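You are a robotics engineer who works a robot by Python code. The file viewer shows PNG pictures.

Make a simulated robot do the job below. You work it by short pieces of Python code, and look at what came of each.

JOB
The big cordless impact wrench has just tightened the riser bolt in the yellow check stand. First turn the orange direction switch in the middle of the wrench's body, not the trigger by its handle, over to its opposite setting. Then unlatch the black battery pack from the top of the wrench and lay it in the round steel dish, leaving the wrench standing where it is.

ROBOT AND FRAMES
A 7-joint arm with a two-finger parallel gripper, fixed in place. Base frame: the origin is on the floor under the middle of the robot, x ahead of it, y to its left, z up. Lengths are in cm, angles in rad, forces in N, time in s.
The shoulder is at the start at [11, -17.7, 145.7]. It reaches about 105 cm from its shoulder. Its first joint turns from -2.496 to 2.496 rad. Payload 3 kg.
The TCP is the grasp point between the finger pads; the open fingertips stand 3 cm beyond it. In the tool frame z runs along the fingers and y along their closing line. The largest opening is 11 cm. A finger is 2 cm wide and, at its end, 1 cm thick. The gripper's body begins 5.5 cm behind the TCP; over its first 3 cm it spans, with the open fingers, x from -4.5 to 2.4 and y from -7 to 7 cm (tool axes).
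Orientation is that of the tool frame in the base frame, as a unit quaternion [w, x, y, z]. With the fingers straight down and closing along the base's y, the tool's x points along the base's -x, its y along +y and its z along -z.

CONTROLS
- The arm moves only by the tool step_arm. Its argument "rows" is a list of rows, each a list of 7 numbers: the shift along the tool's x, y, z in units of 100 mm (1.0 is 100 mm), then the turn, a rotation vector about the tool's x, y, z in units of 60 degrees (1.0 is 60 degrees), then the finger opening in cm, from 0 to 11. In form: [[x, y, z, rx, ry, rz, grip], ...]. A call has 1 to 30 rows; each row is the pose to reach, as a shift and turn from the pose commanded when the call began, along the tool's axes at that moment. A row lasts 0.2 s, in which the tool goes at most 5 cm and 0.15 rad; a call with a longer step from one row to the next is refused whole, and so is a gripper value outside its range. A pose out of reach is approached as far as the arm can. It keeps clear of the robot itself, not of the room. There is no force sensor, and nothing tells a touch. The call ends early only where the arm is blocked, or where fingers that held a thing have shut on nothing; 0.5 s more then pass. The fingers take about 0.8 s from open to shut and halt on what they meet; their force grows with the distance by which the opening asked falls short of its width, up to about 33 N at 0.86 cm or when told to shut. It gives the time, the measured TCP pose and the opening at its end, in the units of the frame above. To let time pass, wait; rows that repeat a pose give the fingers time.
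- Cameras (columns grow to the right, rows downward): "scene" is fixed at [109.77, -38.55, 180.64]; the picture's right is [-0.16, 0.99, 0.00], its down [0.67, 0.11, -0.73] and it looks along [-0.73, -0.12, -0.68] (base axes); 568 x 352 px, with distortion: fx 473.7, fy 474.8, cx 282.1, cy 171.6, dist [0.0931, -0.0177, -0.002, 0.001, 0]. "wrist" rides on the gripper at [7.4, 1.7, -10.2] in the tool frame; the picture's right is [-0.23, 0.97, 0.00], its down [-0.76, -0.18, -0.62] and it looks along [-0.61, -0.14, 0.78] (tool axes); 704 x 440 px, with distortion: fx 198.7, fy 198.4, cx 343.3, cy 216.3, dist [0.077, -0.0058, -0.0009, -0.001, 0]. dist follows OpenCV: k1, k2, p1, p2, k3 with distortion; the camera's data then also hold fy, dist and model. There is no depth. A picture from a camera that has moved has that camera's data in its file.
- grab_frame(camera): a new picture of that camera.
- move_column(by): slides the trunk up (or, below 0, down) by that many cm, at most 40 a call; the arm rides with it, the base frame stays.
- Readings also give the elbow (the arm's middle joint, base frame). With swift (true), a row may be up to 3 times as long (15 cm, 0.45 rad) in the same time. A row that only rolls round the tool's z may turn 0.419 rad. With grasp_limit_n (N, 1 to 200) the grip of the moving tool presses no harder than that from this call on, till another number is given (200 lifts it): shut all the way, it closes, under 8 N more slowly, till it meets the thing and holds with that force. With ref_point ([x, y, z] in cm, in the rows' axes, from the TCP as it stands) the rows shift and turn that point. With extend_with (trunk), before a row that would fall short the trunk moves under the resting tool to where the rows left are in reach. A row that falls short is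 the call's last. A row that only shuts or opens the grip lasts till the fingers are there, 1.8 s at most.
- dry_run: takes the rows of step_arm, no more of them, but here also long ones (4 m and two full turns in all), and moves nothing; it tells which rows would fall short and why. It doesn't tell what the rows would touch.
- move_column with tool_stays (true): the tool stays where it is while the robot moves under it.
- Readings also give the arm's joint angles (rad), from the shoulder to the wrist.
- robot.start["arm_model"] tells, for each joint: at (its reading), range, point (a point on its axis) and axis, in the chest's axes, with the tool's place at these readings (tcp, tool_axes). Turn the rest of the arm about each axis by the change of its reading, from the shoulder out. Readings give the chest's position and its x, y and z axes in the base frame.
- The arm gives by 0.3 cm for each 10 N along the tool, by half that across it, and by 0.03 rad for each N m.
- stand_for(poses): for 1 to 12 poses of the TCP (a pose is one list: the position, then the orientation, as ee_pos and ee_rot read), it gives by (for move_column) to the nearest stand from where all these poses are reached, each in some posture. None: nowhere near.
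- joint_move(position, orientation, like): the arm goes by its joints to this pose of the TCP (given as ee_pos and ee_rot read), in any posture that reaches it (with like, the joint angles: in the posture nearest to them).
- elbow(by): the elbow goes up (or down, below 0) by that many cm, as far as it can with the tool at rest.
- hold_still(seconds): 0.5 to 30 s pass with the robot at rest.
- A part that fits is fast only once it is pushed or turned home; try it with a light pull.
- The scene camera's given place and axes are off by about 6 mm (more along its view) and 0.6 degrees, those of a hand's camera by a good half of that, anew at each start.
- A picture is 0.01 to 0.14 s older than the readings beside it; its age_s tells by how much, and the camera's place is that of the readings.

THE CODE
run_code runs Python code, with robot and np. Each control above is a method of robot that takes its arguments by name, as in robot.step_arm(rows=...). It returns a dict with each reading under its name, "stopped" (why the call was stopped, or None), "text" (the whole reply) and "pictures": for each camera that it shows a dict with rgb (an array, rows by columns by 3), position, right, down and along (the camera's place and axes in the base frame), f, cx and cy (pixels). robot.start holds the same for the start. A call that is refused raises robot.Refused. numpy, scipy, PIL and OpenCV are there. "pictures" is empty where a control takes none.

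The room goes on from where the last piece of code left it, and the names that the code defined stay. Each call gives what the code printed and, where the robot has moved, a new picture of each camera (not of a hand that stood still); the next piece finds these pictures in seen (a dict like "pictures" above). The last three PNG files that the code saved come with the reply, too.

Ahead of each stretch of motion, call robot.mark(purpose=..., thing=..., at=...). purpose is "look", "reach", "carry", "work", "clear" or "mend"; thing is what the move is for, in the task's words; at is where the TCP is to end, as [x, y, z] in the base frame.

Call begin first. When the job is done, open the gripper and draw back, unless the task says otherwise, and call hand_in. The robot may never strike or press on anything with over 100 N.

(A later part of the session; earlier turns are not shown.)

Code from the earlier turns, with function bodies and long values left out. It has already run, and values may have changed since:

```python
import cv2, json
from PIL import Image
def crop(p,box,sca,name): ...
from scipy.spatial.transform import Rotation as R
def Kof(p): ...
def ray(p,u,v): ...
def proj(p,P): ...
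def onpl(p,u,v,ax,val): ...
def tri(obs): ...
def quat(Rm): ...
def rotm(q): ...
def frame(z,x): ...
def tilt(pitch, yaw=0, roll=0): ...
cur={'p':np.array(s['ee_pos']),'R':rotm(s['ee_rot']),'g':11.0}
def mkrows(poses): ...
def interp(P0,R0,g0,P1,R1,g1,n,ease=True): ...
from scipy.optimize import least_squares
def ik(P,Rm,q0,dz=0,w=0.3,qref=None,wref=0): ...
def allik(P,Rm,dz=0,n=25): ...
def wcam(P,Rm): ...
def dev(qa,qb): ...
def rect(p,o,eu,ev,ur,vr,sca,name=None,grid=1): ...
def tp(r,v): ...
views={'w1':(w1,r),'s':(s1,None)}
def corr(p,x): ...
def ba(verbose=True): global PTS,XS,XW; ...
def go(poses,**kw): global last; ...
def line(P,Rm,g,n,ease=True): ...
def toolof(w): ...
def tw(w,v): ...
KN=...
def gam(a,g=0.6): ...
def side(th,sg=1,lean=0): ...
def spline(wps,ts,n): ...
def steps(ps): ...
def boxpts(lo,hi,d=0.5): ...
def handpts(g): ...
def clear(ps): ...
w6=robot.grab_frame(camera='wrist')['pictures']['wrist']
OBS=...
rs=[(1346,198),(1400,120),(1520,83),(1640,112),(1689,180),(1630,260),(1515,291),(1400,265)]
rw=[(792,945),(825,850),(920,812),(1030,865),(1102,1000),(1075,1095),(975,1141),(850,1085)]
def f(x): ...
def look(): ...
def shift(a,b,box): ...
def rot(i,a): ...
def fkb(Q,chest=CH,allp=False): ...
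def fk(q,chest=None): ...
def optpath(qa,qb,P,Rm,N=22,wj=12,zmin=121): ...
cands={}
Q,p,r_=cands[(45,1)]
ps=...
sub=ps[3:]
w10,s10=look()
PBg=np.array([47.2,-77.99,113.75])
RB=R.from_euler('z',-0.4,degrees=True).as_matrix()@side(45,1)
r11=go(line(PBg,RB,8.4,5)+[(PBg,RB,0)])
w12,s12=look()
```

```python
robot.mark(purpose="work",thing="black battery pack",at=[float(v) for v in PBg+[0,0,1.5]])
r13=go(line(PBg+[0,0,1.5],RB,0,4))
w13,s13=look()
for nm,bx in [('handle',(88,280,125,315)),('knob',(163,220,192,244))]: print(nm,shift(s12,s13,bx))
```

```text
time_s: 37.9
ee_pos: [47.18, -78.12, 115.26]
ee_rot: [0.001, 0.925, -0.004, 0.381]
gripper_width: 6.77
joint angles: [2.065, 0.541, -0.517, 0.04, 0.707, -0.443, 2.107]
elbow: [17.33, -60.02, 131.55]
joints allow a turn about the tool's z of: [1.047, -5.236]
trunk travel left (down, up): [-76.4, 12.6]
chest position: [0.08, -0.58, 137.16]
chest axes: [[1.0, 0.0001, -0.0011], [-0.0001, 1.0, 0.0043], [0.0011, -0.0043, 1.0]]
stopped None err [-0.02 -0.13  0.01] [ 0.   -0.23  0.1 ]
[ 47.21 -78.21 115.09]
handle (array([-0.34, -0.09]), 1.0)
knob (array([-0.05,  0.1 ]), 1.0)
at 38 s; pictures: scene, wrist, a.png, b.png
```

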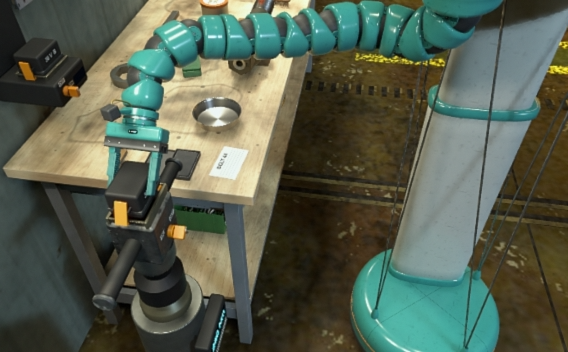

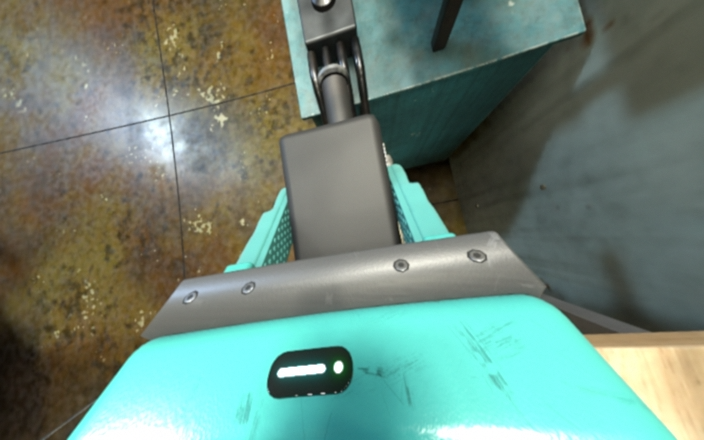

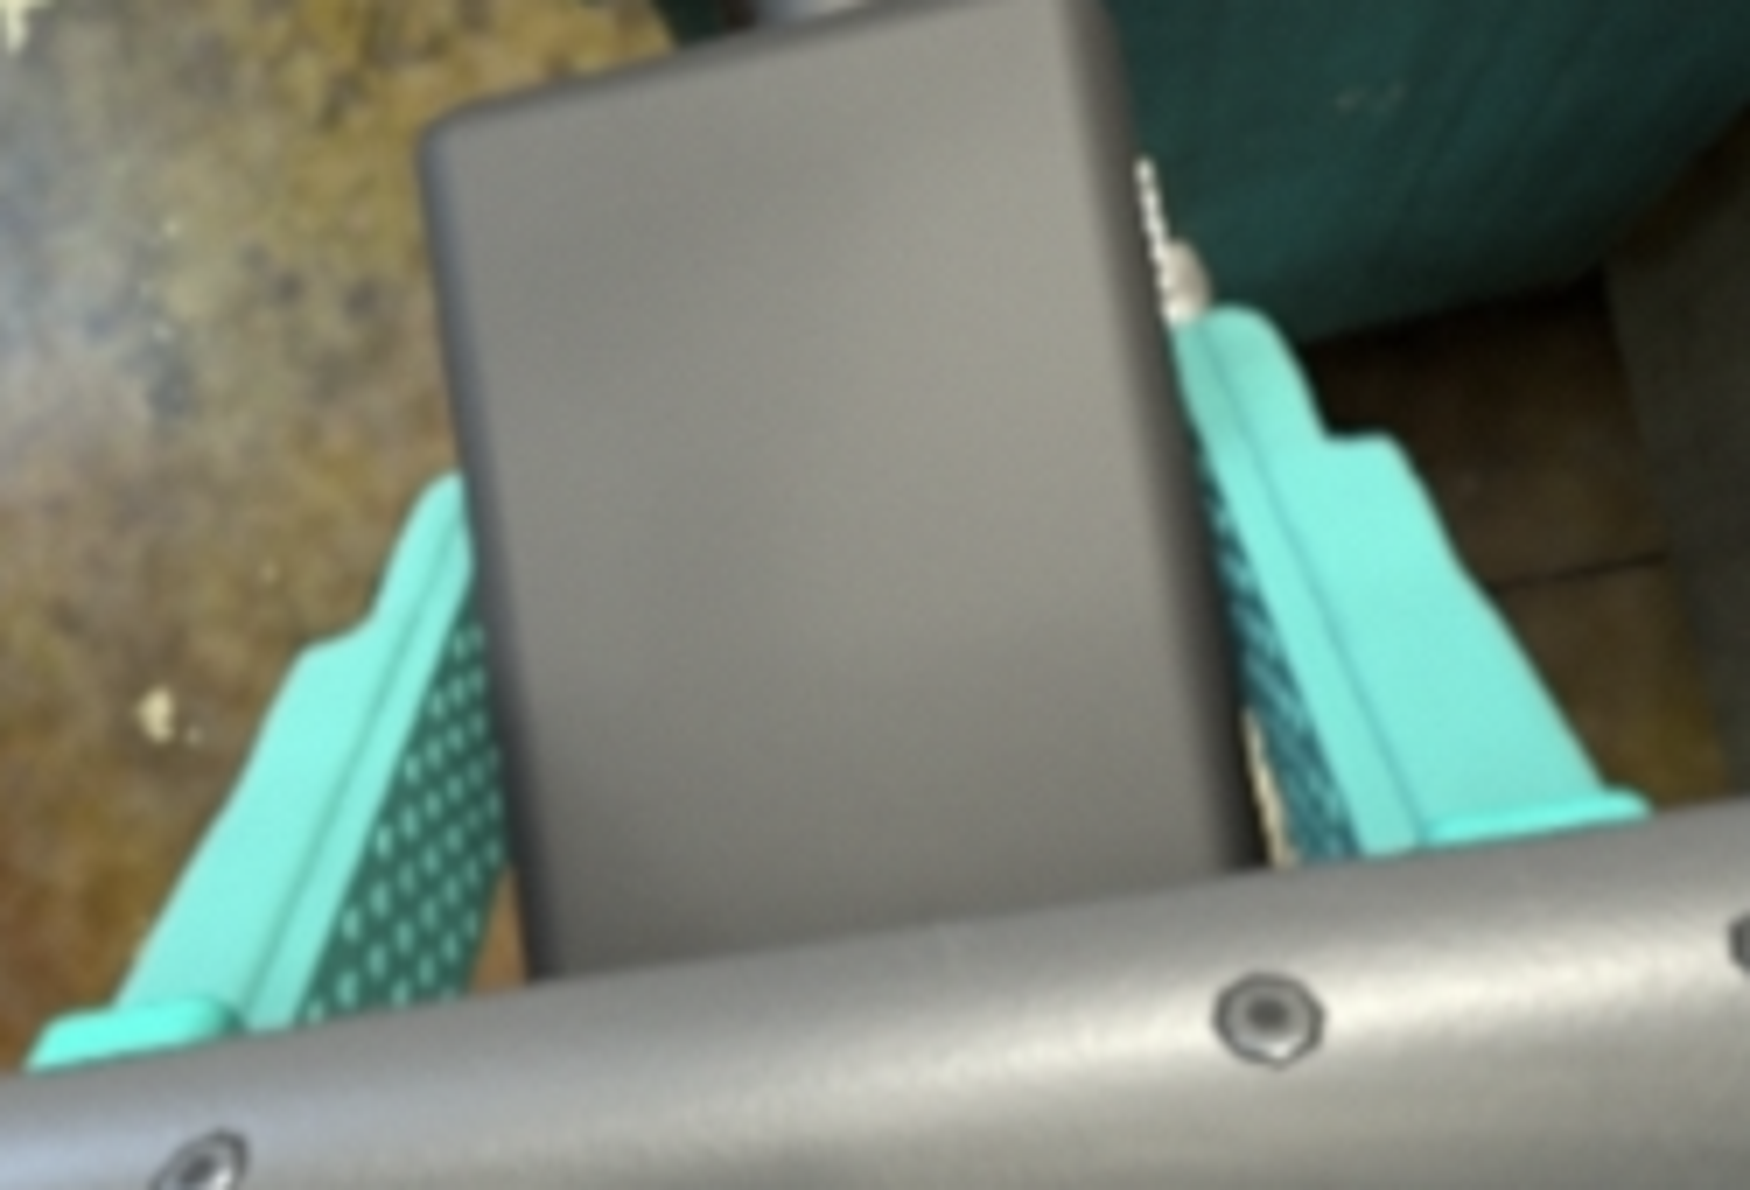

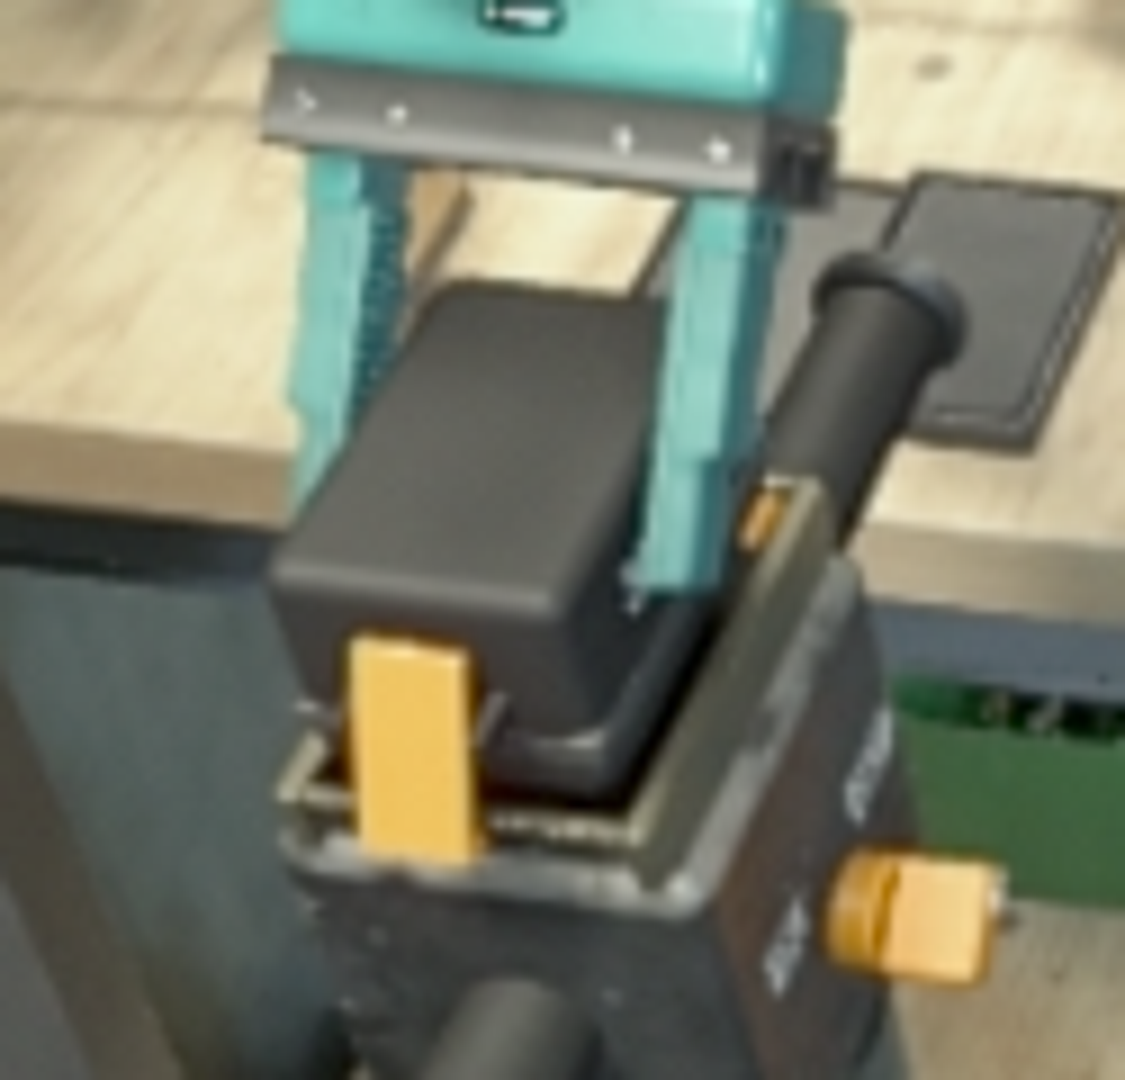

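```python
def yawed(a): return R.from_euler('z',a,degrees=True).as_matrix()@RB
RD=yawed(-80)
CT=RB.T@(np.array([48.1,-78.06,109.3])-[47.27,-78.04,113.87])   # pack's bottom centre in the tool frame
PH=np.array([-5.5,-77.0,99.0])-RD@CT
ps=spline([(PBg+[0,0,5.5],RB,0),([38,-78,121],yawed(-14),0),([18,-77.2,118.5],yawed(-46),0),([-2,-76.4,109],yawed(-75),0),(PH,RD,0)],[0.13,0.31,0.57,0.87,1],25)
d=robot.dry_run(rows=mkrows(ps+[(PH-[0,0,9],RD,0)]))['text'];print(PH,steps(ps),d)
if d.startswith('every'):
    robot.mark(purpose="carry",thing="black battery pack",at=[float(v) for v in PH-[0,0,7]])
    r14=go(ps)
    w14=robot.grab_frame(camera='wrist')['pictures']['wrist'];s14=robot.grab_frame(camera='scene')['pictures']['scene']
    crop(w14,(200,80,480,290),6,'a.png');crop(gam(s14['rgb'],.75),(170,45,270,140),12,'b.png')
```

```text
[ -5.62 -76.18 103.57] (np.float64(3.5698225750662282), np.float64(0.09998743723161373)) would fall short: row 16, 17, 18, 19, 20, 21, 22, 23, 24, 25, 26 (row 16: joint 3, 7 at its end (1 is at the shoulder); short by 1.0 cm and 0.035 rad; another posture of the arm reaches the last pose; with extend_with the robot looks for a place from which the rows are in reach)
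at 38 s; pictures: scene, wrist
```

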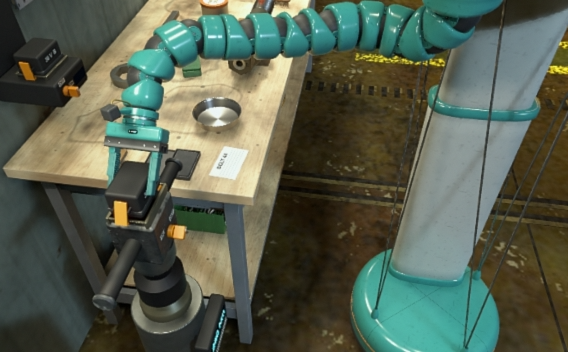

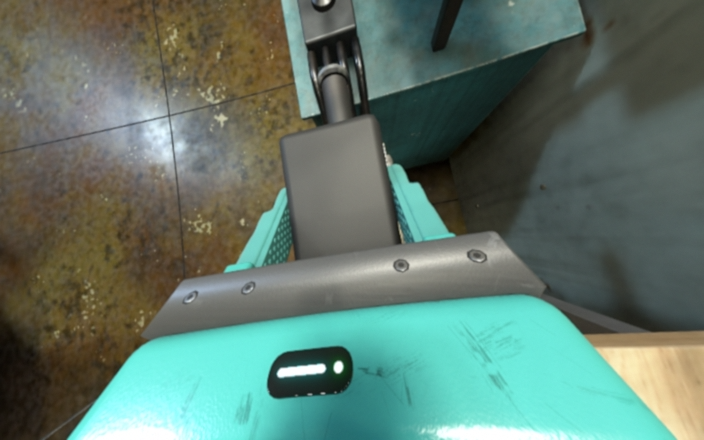

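```python
def carry(y1,y2,y3,y4,z2=118.5,z3=109,yy=0):
    RD=yawed(y4);PH=np.array([-5.5,-77.0,99.0])-RD@CT
    return spline([(PBg+[0,0,5.5],RB,0),([38,-78+yy/2,120.5],yawed(y1),0),([18,-77.2+yy,z2],yawed(y2),0),([-2,-76.4+yy/3,z3],yawed(y3),0),(PH,RD,0)],[0.13,0.31,0.57,0.87,1],25)
for a in [(-9,-32,-56,-60),(-6,-22,-38,-40),(-10,-38,-72,-80),(-14,-46,-75,-80,115,107,-3),(-9,-32,-56,-60,116,107,-2),(-3,-10,-18,-20),(-18,-58,-94,-100,116,107,-2)]:
    ps=carry(*a);print(a,robot.dry_run(rows=mkrows(ps+[(ps[-1][0]-[0,0,9],ps[-1][1],0),(ps[-1][0]+[0,3,5],ps[-1][1],9)]))['text'][:190])
```

```text
(-9, -32, -56, -60) every row is in reach
(-6, -22, -38, -40) every row is in reach
(-10, -38, -72, -80) would fall short: row 21, 22, 23, 24, 25, 26 (row 21: joint 3, 7 at its end (1 is at the shoulder); short by 0.7 cm and 0.035 rad; another posture of the arm reaches the last pose; with exte
(-14, -46, -75, -80, 115, 107, -3) every row is in reach
(-9, -32, -56, -60, 116, 107, -2) every row is in reach
(-3, -10, -18, -20) would fall short: row 13, 14, 15, 16, 17, 18, 19, 20, 21, 22, 23, 24, 25, 26, 27 (row 13: joint 1, 6 at its end (1 is at the shoulder); short by 0.9 cm and 0.0 rad; another posture of the ar
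(-18, -58, -94, -100, 116, 107, -2) would fall short: row 13, 14, 15, 16, 17, 18, 19, 20, 21, 22, 23, 24, 25, 26, 27 (row 13: joint 3, 7 at its end (1 is at the shoulder); short by 1.2 cm and 0.052 rad; another posture of the
at 38 s; pictures: scene, wrist
```

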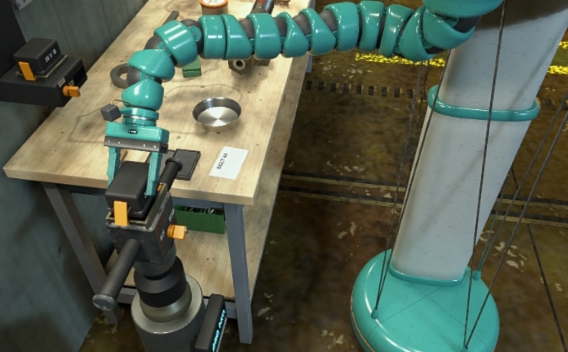

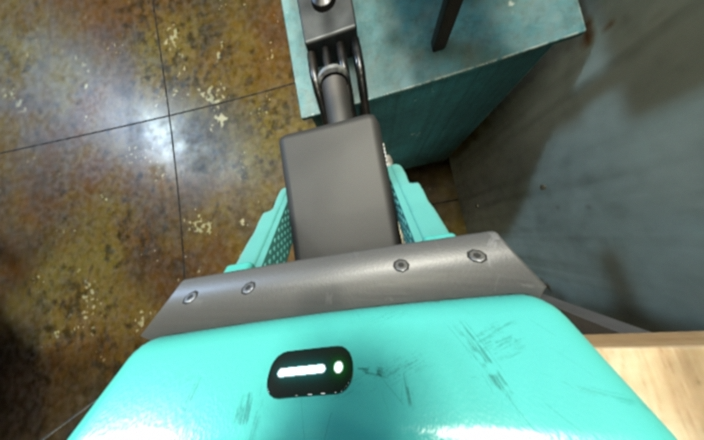

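```python
ps=carry(-9,-32,-56,-60,116,107,-2);PH,RD=ps[-1][0],ps[-1][1]
robot.mark(purpose="carry",thing="black battery pack",at=[float(v) for v in PH-[0,0,7]])
r14=go(ps)
w14=robot.grab_frame(camera='wrist')['pictures']['wrist'];s14=robot.grab_frame(camera='scene')['pictures']['scene']
crop(w14,(200,80,480,290),6,'a.png');crop(gam(s14['rgb'],.75),(170,45,270,140),12,'b.png')
```

```text
time_s: 47.0
ee_pos: [-6.14, -76.1, 103.59]
ee_rot: [0.191, 0.799, -0.466, 0.33]
gripper_width: 6.77
joint angles: [1.709, 0.187, 0.52, 0.386, 1.492, -0.489, 2.566]
elbow: [-12.77, -41.22, 112.58]
joints allow a turn about the tool's z of: [0.349, -5.585]
trunk travel left (down, up): [-76.4, 12.6]
chest position: [-0.18, -0.46, 137.26]
chest axes: [[1.0, -0.0001, 0.0008], [0.0001, 1.0, 0.0037], [-0.0008, -0.0037, 1.0]]
stopped None err [-0.24  0.17  0.02] [ 0.06 -0.2   0.13]
at 47 s; pictures: scene, wrist, a.png, b.png
```

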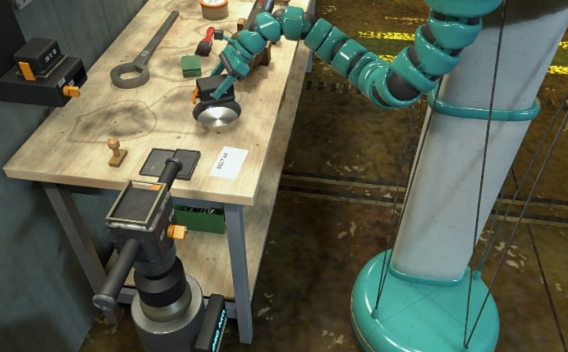

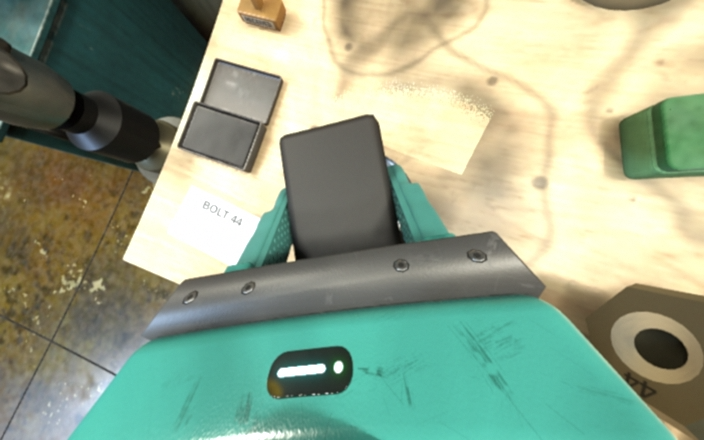

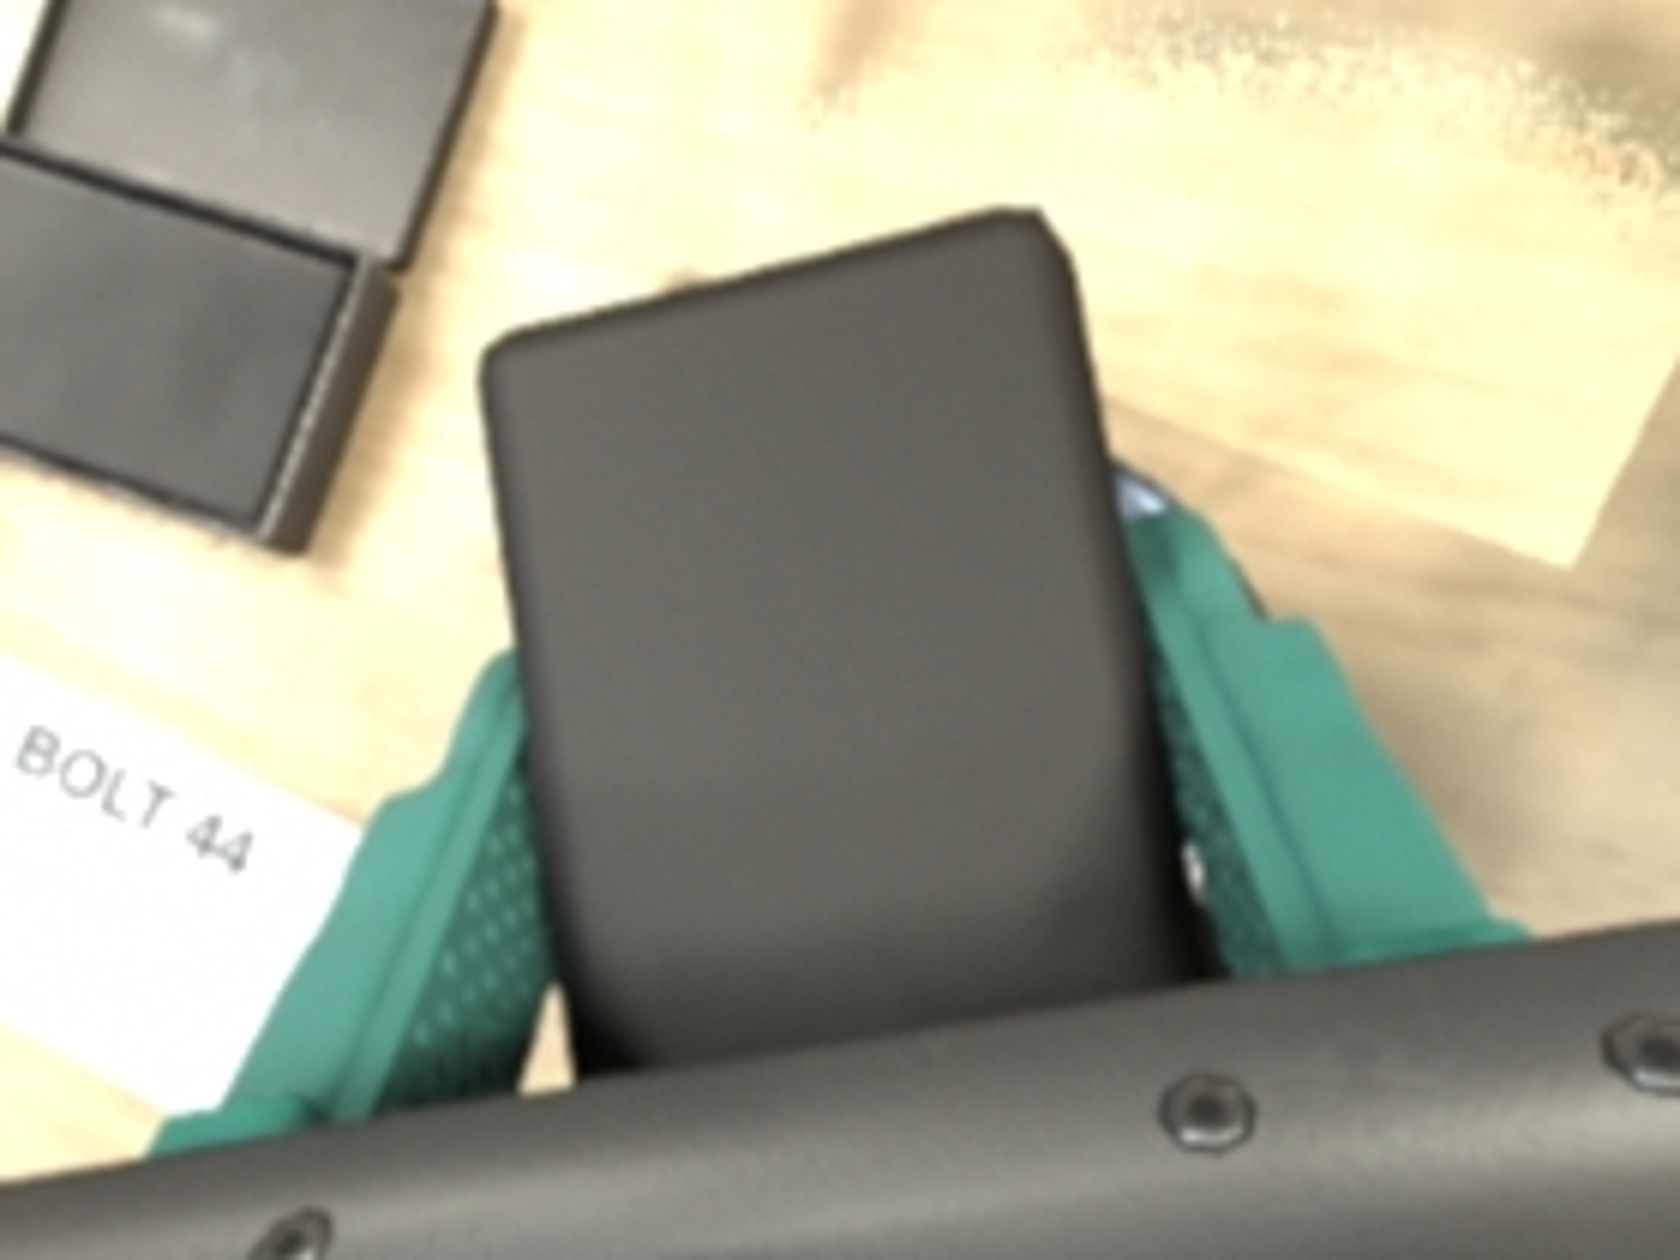

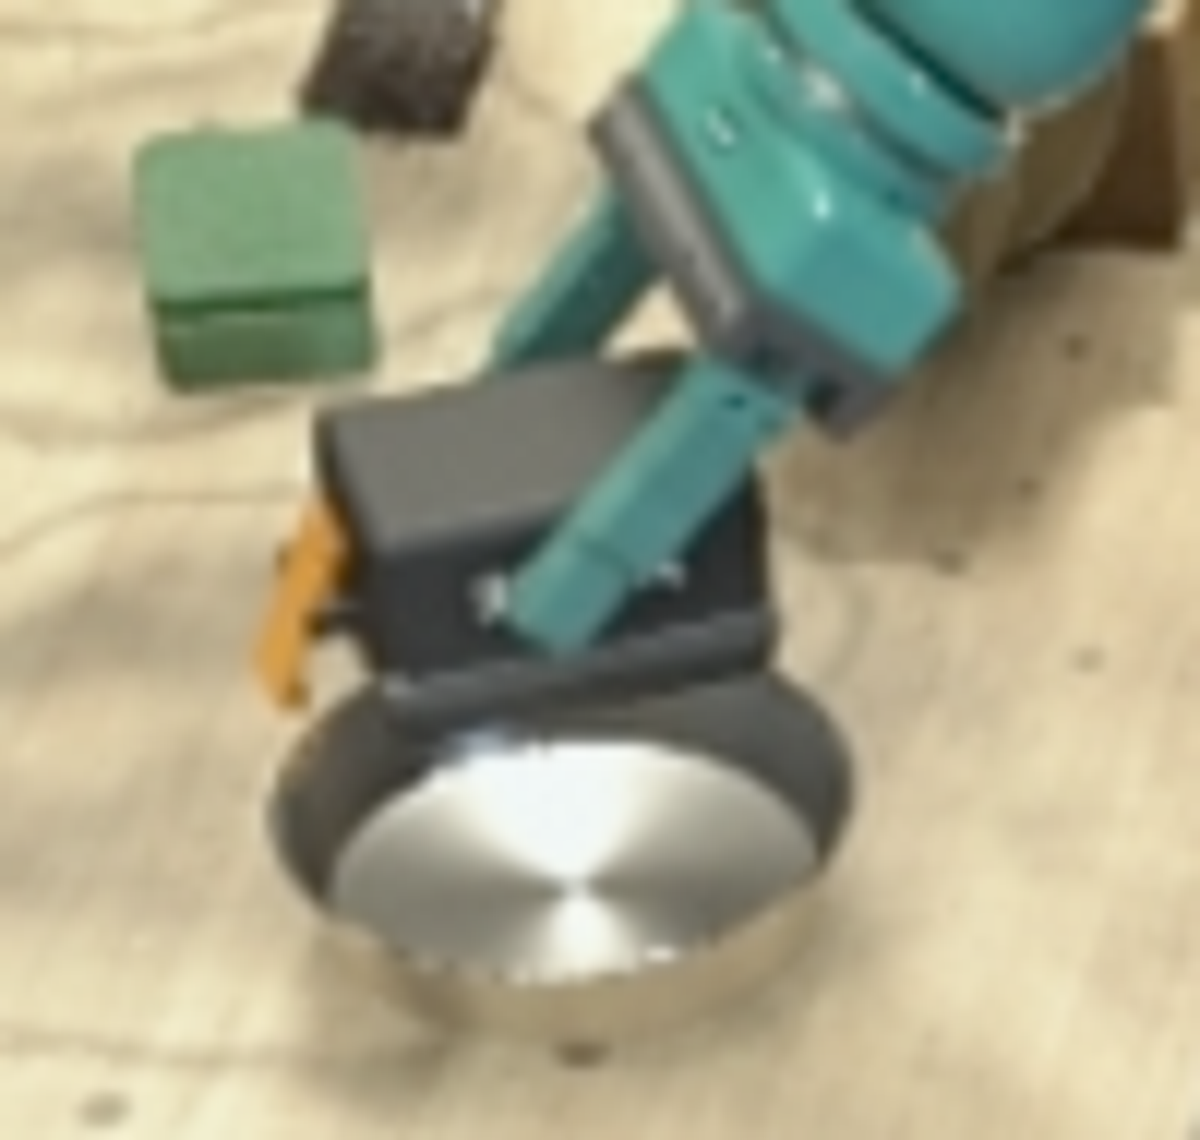

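```python
fr=[robot.grab_frame(camera='scene')['pictures']['scene'] for i in range(6)]
sb=dict(fr[0]);sb['rgb']=np.mean([f['rgb'] for f in fr],0).astype(np.uint8)
crop(gam(w14['rgb'],2.0),(110,0,640,280),3,'a.png')
crop(gam(sb['rgb'],.7),(95,135,275,245),10,'b.png')
print(proj(corr(w14,XW),[PTS[k] for k in ('t3','t4','t5','t6')]))
```

```text
[[350.87  45.6 ]
 [317.22 128.44]
 [491.94  78.42]
 [540.69 181.37]]
at 47 s; pictures: a.png, b.png
```

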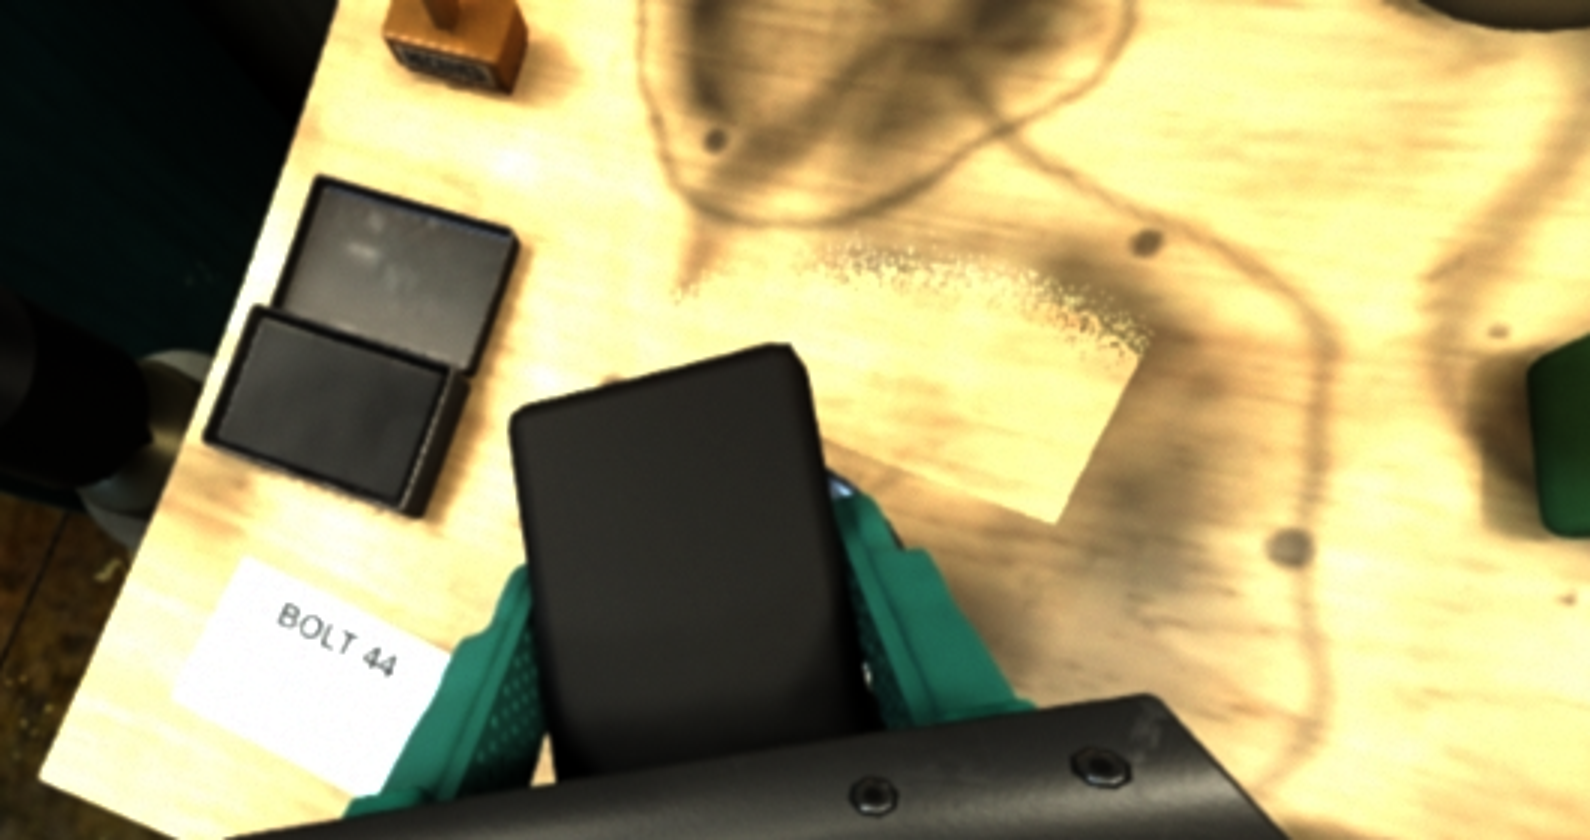

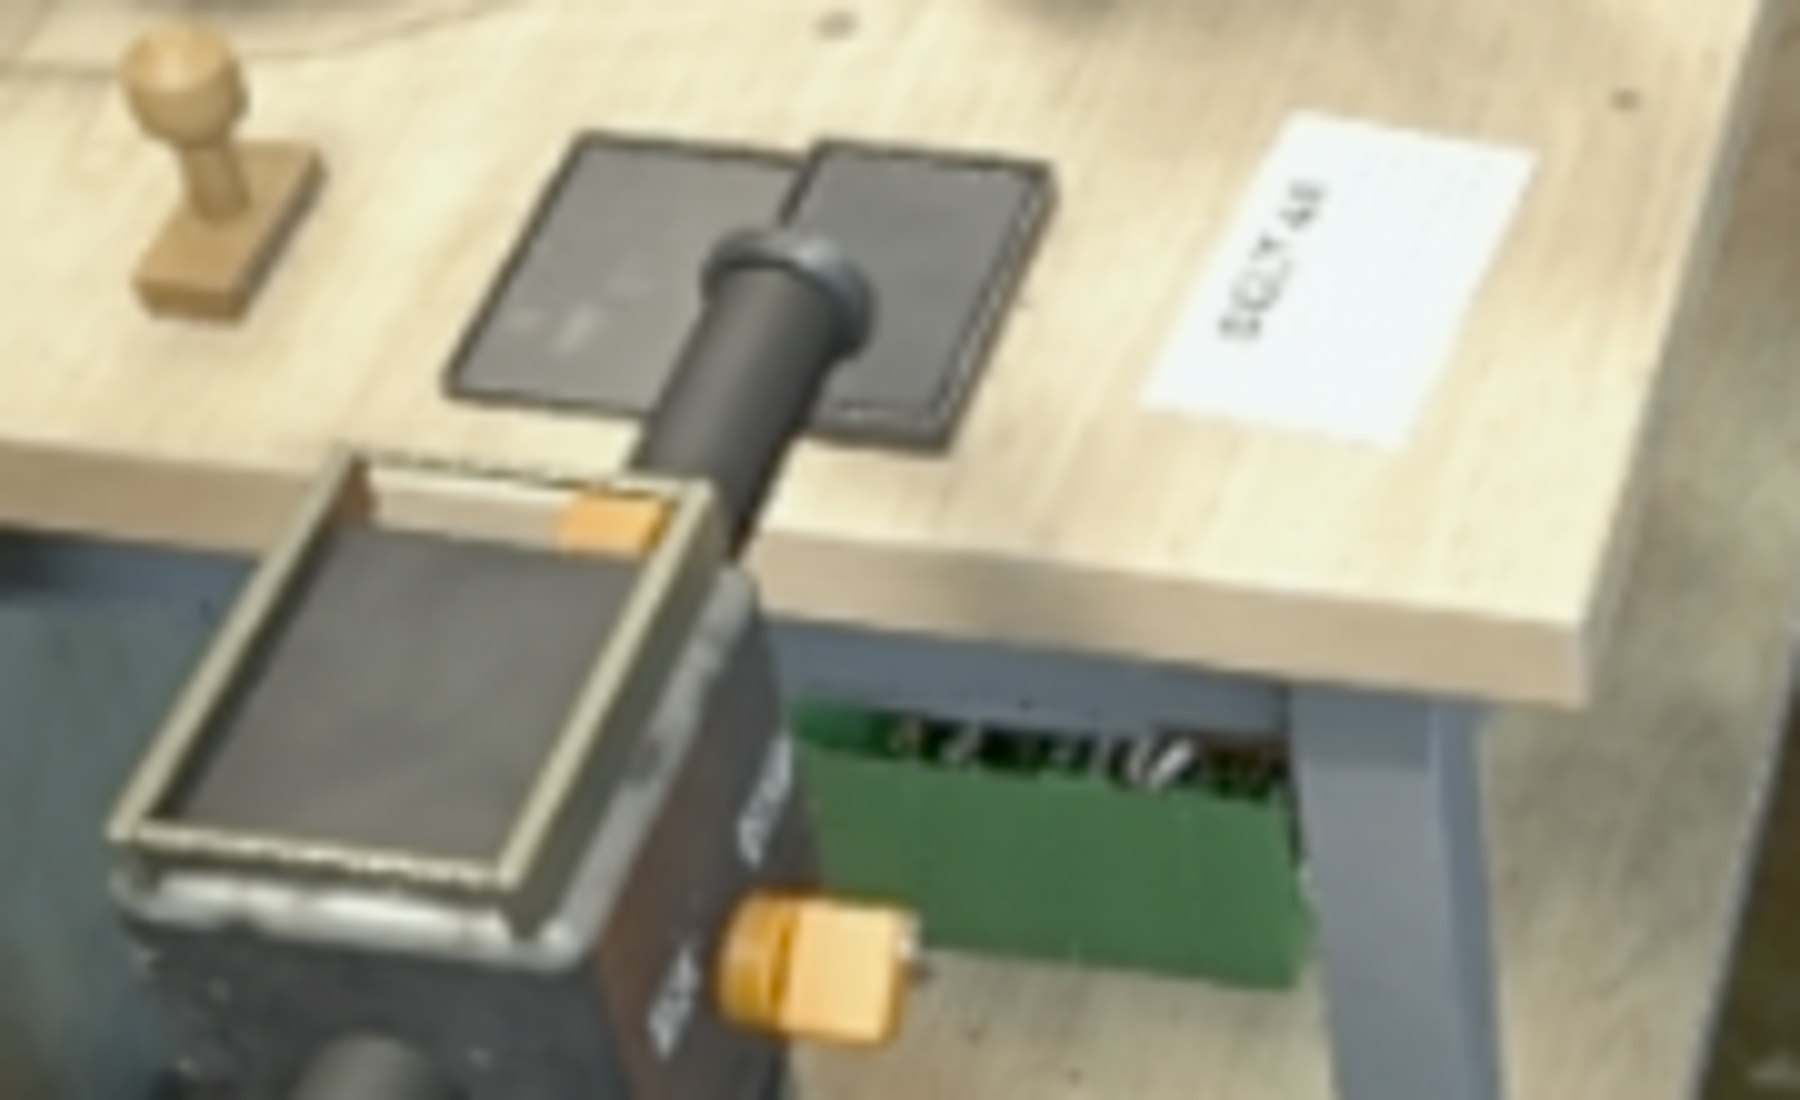

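```python
views['w14']=(w14,r14)
def a14(a): return (109.5+a[0]/3,a[1]/3-.5)
def bs(b): return (94.5+b[0]/10,134.5+b[1]/10)
OBS+=[('w14','t3',*a14((715,141))),('w14','t5',*a14((1147,242))),('w14','t6',*a14((1290,548))),
 ('w14','tc',*a14((38,776))),('s','tc',*bs((1580,622))),('w14','ca',*a14((246,556))),('s','ca',*bs((1138,404))),('w14','cb',*a14((171,697))),('s','cb',*bs((1400,450)))]
p14,R14=toolof(w14);print(p14)
KN+=[('s',tw(w14,[-1,-4.4,3]),169.5+558/12,44.5+660/12)]
ba()
S=corr(sb,XS);W6=corr(w6,XW);W14=corr(w14,XW)
r14p=[(199.5+1115/6,79.5+457/6),(199.5+1170/6,79.5+495/6),(199.5+1268/6,79.5+612/6)]
def f(x):
    o=[np.linalg.norm(onpl(S,a/7-.5,84.5+b/7,2,x[2])[:2]-x[:2])-x[3] for a,b in rs]
    o+=[np.linalg.norm(onpl(W14,a,b,2,x[2])[:2]-x[:2])-x[3] for a,b in r14p]
    return o+[np.linalg.norm(onpl(W6,379.5+a/5,b/5-.5,2,x[2])[:2]-x[:2])-x[3] for a,b in rw]
o=least_squares(f,[-5,-77,95,7.5]);RIM=o.x;print('rim',o.x,o.fun)
print('floor centre',onpl(S,1527/7-.5,84.5+242/7,0,RIM[0]),onpl(W6,379.5+864/5,993/5-.5,0,RIM[0]))
def packw(v,p,Rm): return p+(np.array(v,float)-[47.27,-78.04,113.87])@RB@Rm.T
def overlay(pic,w,box,sca,name):
    p,Rm=toolof(w);im=np.array(Image.fromarray(gam(pic['rgb'],.55)).crop(box).resize(((box[2]-box[0])*sca,(box[3]-box[1])*sca),Image.BICUBIC))
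    V=[[x,-74.65,z] for x in (43.1,48.1,53.1) for z in (110.55,109.3,107.9)]+[[52.9,-74.8,114.4],[52.9,-81.3,114.4],[55.4,-76.9,109.0]]
    for u in proj(S,packw(V,p,Rm)): cv2.circle(im,tuple(int(t) for t in (u+.5-box[:2])*sca),4,(255,0,0),-1)
    Image.fromarray(im).save(name)
overlay(sb,w14,(185,65,250,135),18,'a.png')
```

```text
[ -6.07 -76.26 103.49]
rms 0.4765359266474865 W [ 0.11 -0.23  0.01] [-0.33  0.42 -0.04] S [0.27 0.15 1.  ] [-0.37  0.2  -0.22]
IN [ 50.65 -72.81 102.81]
OUT [ 45.05 -72.82 102.81]
bat++ [ 52.7  -74.81 114.23]
bat-+ [ 43.41 -74.93 114.31]
ca [ 18.85 -73.39  89.93]
cb [ 19.51 -65.85  90.02]
corner [  24.95 -129.29   89.45]
dishc [ -4.37 -76.84  91.55]
hend [ 66.85 -77.83 102.43]
latch [ 54.07 -77.9  113.3 ]
mark [ 48.66 -69.09 101.58]
sock++ [ 53.46 -73.87 109.52]
sock-+ [ 42.48 -73.94 109.63]
t1 [   8.03 -121.38   89.62]
t2 [  -0.5  -108.92   89.05]
t3 [  3.62 -98.79  89.68]
t4 [  3.97 -86.9   89.51]
t5 [-15.18 -97.75  89.87]
t6 [-23.38 -87.39  89.9 ]
t7 [-18.36 -66.34  90.38]
t8 [  16.14 -118.91   89.94]
t9 [ -0.11 -75.77  89.56]
tc [ 24.69 -59.91  89.6 ]
rim [ -4.84 -77.04  94.13   7.48] [-0.03 -0.03  0.24 -0.15 -0.1   0.03  0.13 -0.12 -0.05 -0.03  0.05  0.03
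  0.01 -0.01 -0.12  0.18 -0.03 -0.12  0.12]
floor centre [ -4.84 -76.99  91.01] [ -4.84 -76.89  91.27]
at 47 s; pictures: a.png
```

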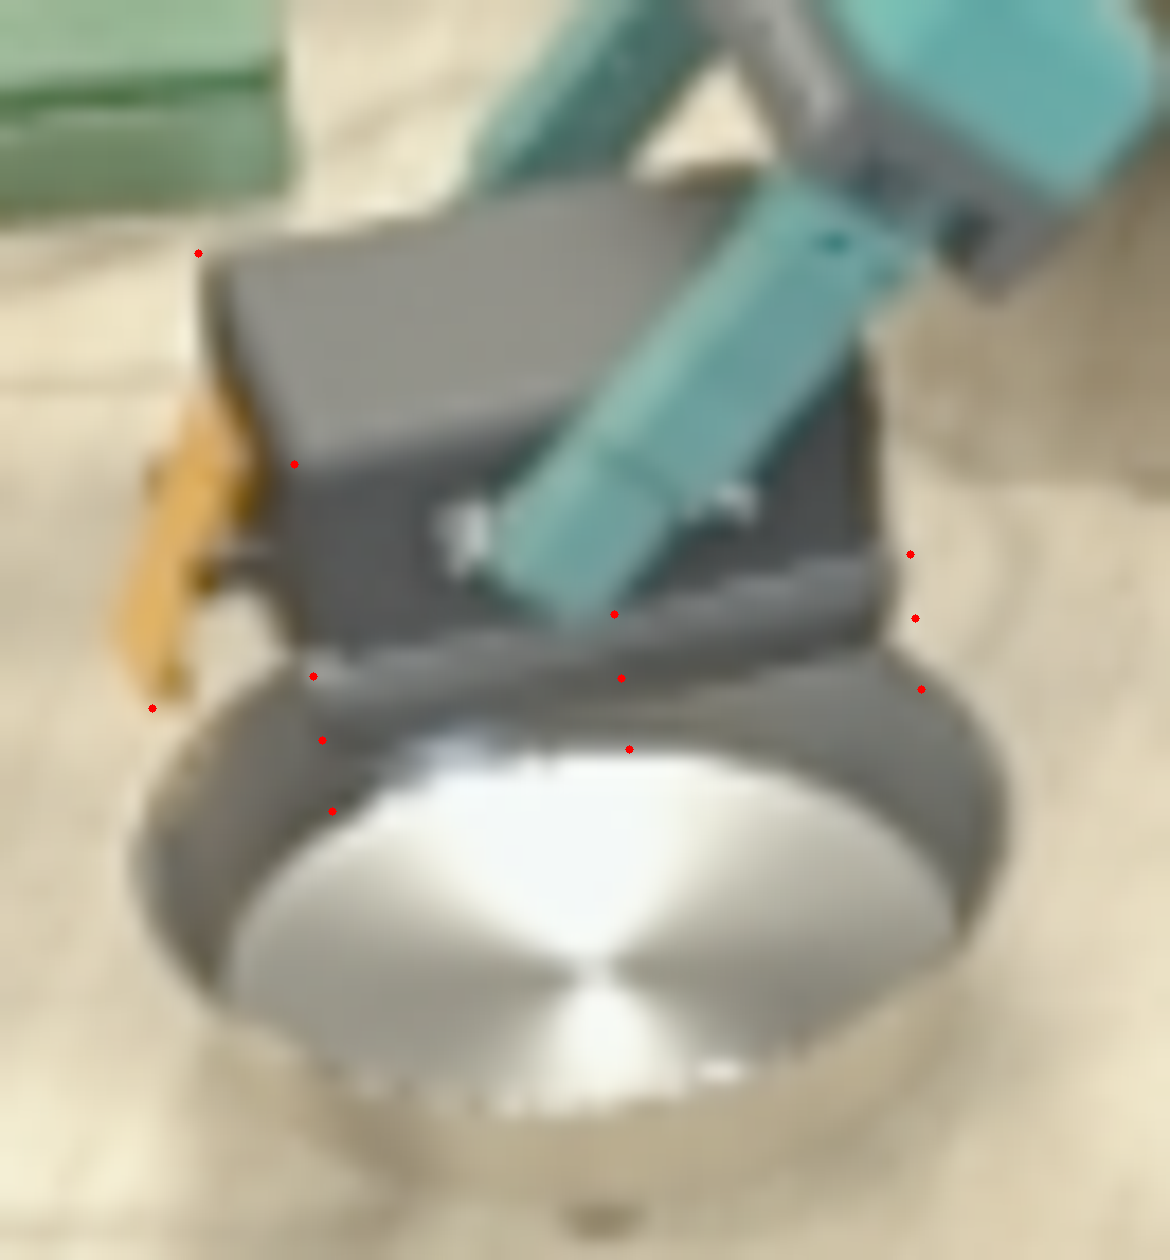

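```python
PD=np.array([PH[0]+0.66,PH[1]+0.35,97.0])
robot.mark(purpose="carry",thing="black battery pack",at=[float(v) for v in PD])
ps=[(np.array([*(PH[:2]+(PD[:2]-PH[:2])*f_),z]),RD,0) for f_,z in [(.3,102.8),(.75,101.4),(1,99.9),(1,98.7),(1,97.9),(1,97.35),(1,97.0)]]
r15=go(ps)
def look2():
    w=robot.grab_frame(camera='wrist')['pictures']['wrist']
    fr=[robot.grab_frame(camera='scene')['pictures']['scene'] for i in range(4)]
    x=dict(fr[0]);x['rgb']=np.mean([f['rgb'] for f in fr],0).astype(np.uint8)
    print(toolof(w)[0]-cur['p']);overlay(x,w,(185,75,250,140),18,'a.png');return w,x
w15,s15=look2()
print(shift(sb,s15,(200,124,236,135)))
```

```text
time_s: 48.6
ee_pos: [-5.4, -76.1, 97.15]
ee_rot: [0.192, 0.8, -0.464, 0.33]
gripper_width: 6.77
joint angles: [1.667, 0.15, 0.496, 0.368, 1.443, -0.447, 2.478]
elbow: [-11.57, -40.1, 108.75]
joints allow a turn about the tool's z of: [0.524, -5.411]
trunk travel left (down, up): [-76.4, 12.6]
chest position: [-0.17, -0.49, 137.27]
chest axes: [[1.0, 0.0, 0.0008], [0.0, 1.0, 0.0039], [-0.0008, -0.0039, 1.0]]
stopped None err [-0.16 -0.18  0.15] [ 0.07 -0.14 -0.14]
[-0.03 -0.23  0.03]
Traceback (most recent call last):
  File "code44", line 12, in <module>
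    print(shift(sb,s15,(200,124,236,135)))
          ~~~~~^^^^^^^^^^^^^^^^^^^^^^^^^^
  File "code32", line 6, in shift
    cc,M=cv2.findTransformECC(A[y0:y1,x0:x1].copy(),B,M,cv2.MOTION_TRANSLATION,(3,100,1e-6),None,1)
         ~~~~~~~~~~~~~~~~~~~~^^^^^^^^^^^^^^^^^^^^^^^^^^^^^^^^^^^^^^^^^^^^^^^^^^^^^^^^^^^^^^^^^^^^^^
cv2.error: OpenCV(4.12.0) /io/opencv/modules/video/src/ecc.cpp:589: error: (-7:Iterations do not converge) The algorithm stopped before its convergence. The correlation is going to be minimized. Images may be uncorrelated or non-overlapped in function 'findTransformECC'
at 49 s; pictures: scene, wrist, a.png
```

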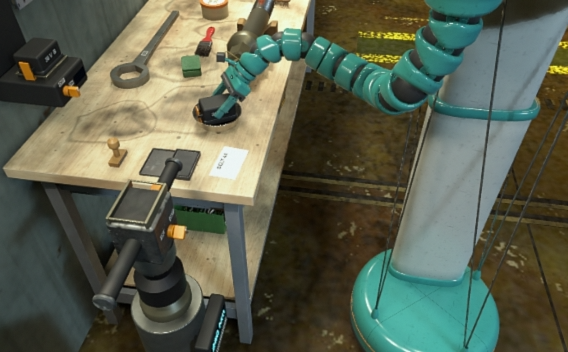

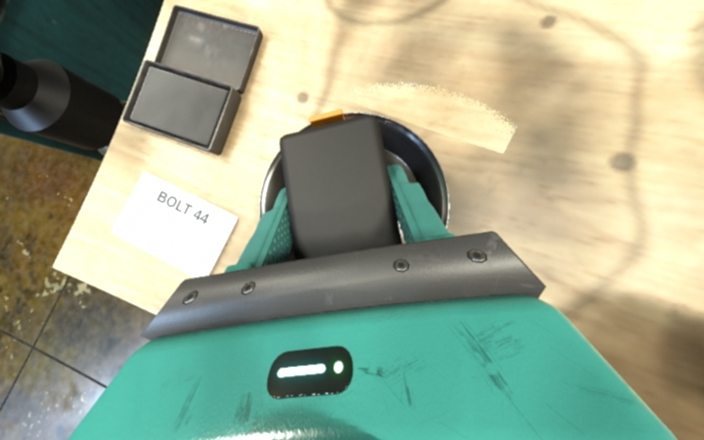

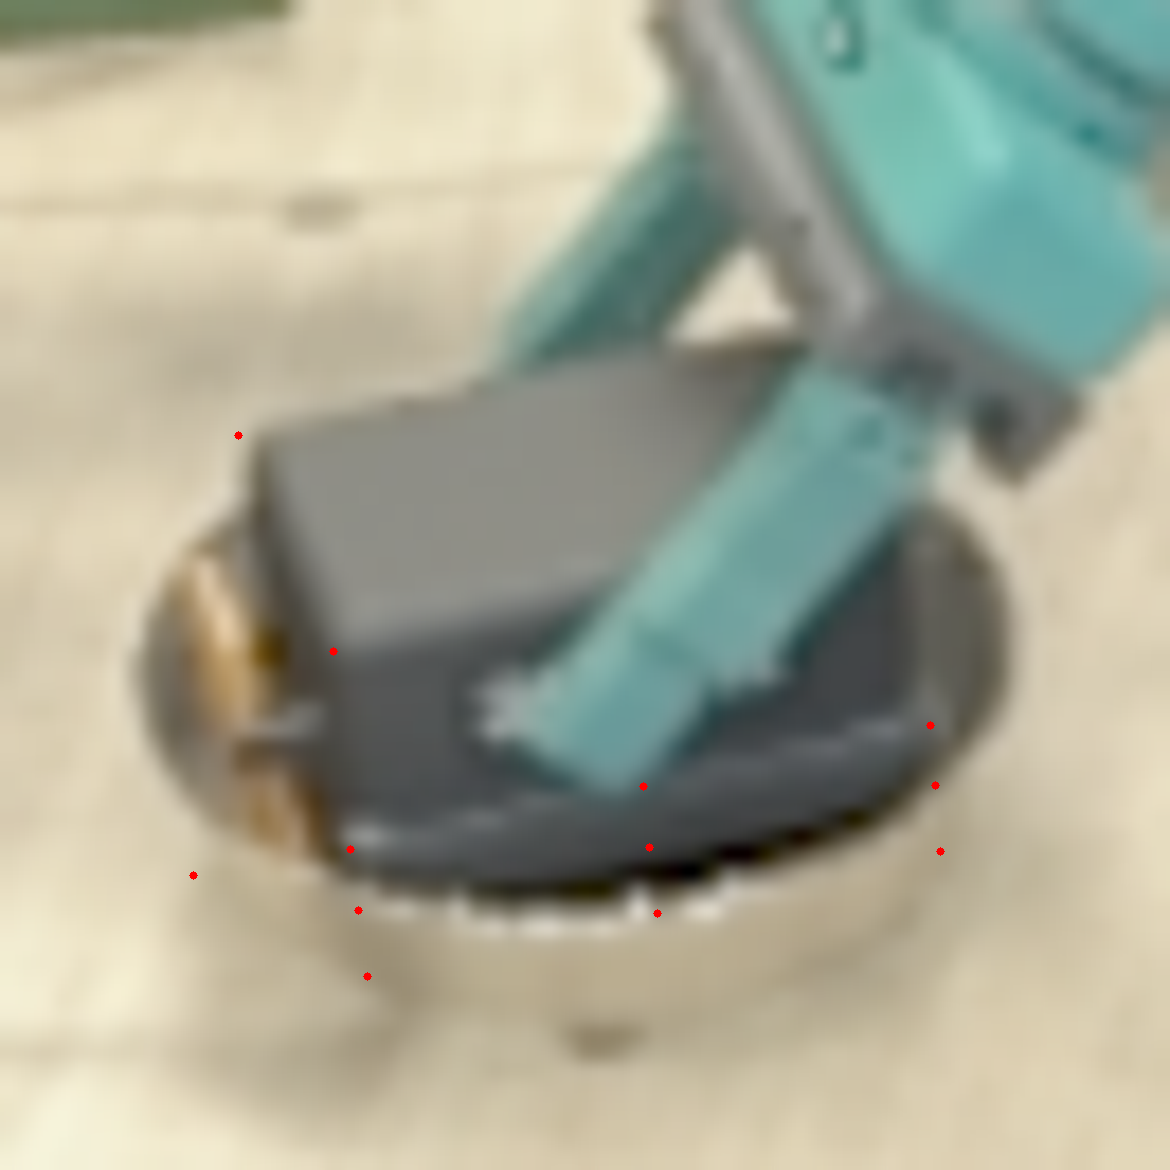

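```python
r16=go(line(PD+[0,0.05,-0.55],RD,0,2))
w16,s16=look2()
print(shift(s15,s16,(222,84,246,104)),proj(S,PD+[0,0.05,3.45])-proj(S,PD+[0,0,4]))
```

```text
time_s: 49.2
ee_pos: [-5.41, -76.07, 97.12]
ee_rot: [0.193, 0.798, -0.464, 0.333]
gripper_width: 6.77
joint angles: [1.669, 0.15, 0.494, 0.367, 1.445, -0.445, 2.473]
elbow: [-11.49, -39.92, 108.69]
joints allow a turn about the tool's z of: [0.524, -5.411]
trunk travel left (down, up): [-76.4, 12.6]
chest position: [-0.12, -0.46, 137.24]
chest axes: [[1.0, 0.0, 0.0008], [0.0, 1.0, 0.0031], [-0.0008, -0.0031, 1.0]]
stopped None err [-0.17 -0.2   0.67] [ 0.09  0.27 -0.01]
[-0.1  -0.35  0.6 ]
(array([0.23, 0.11]), 0.99) [[0.33 1.6 ]]
at 49 s; pictures: scene, wrist, a.png
```

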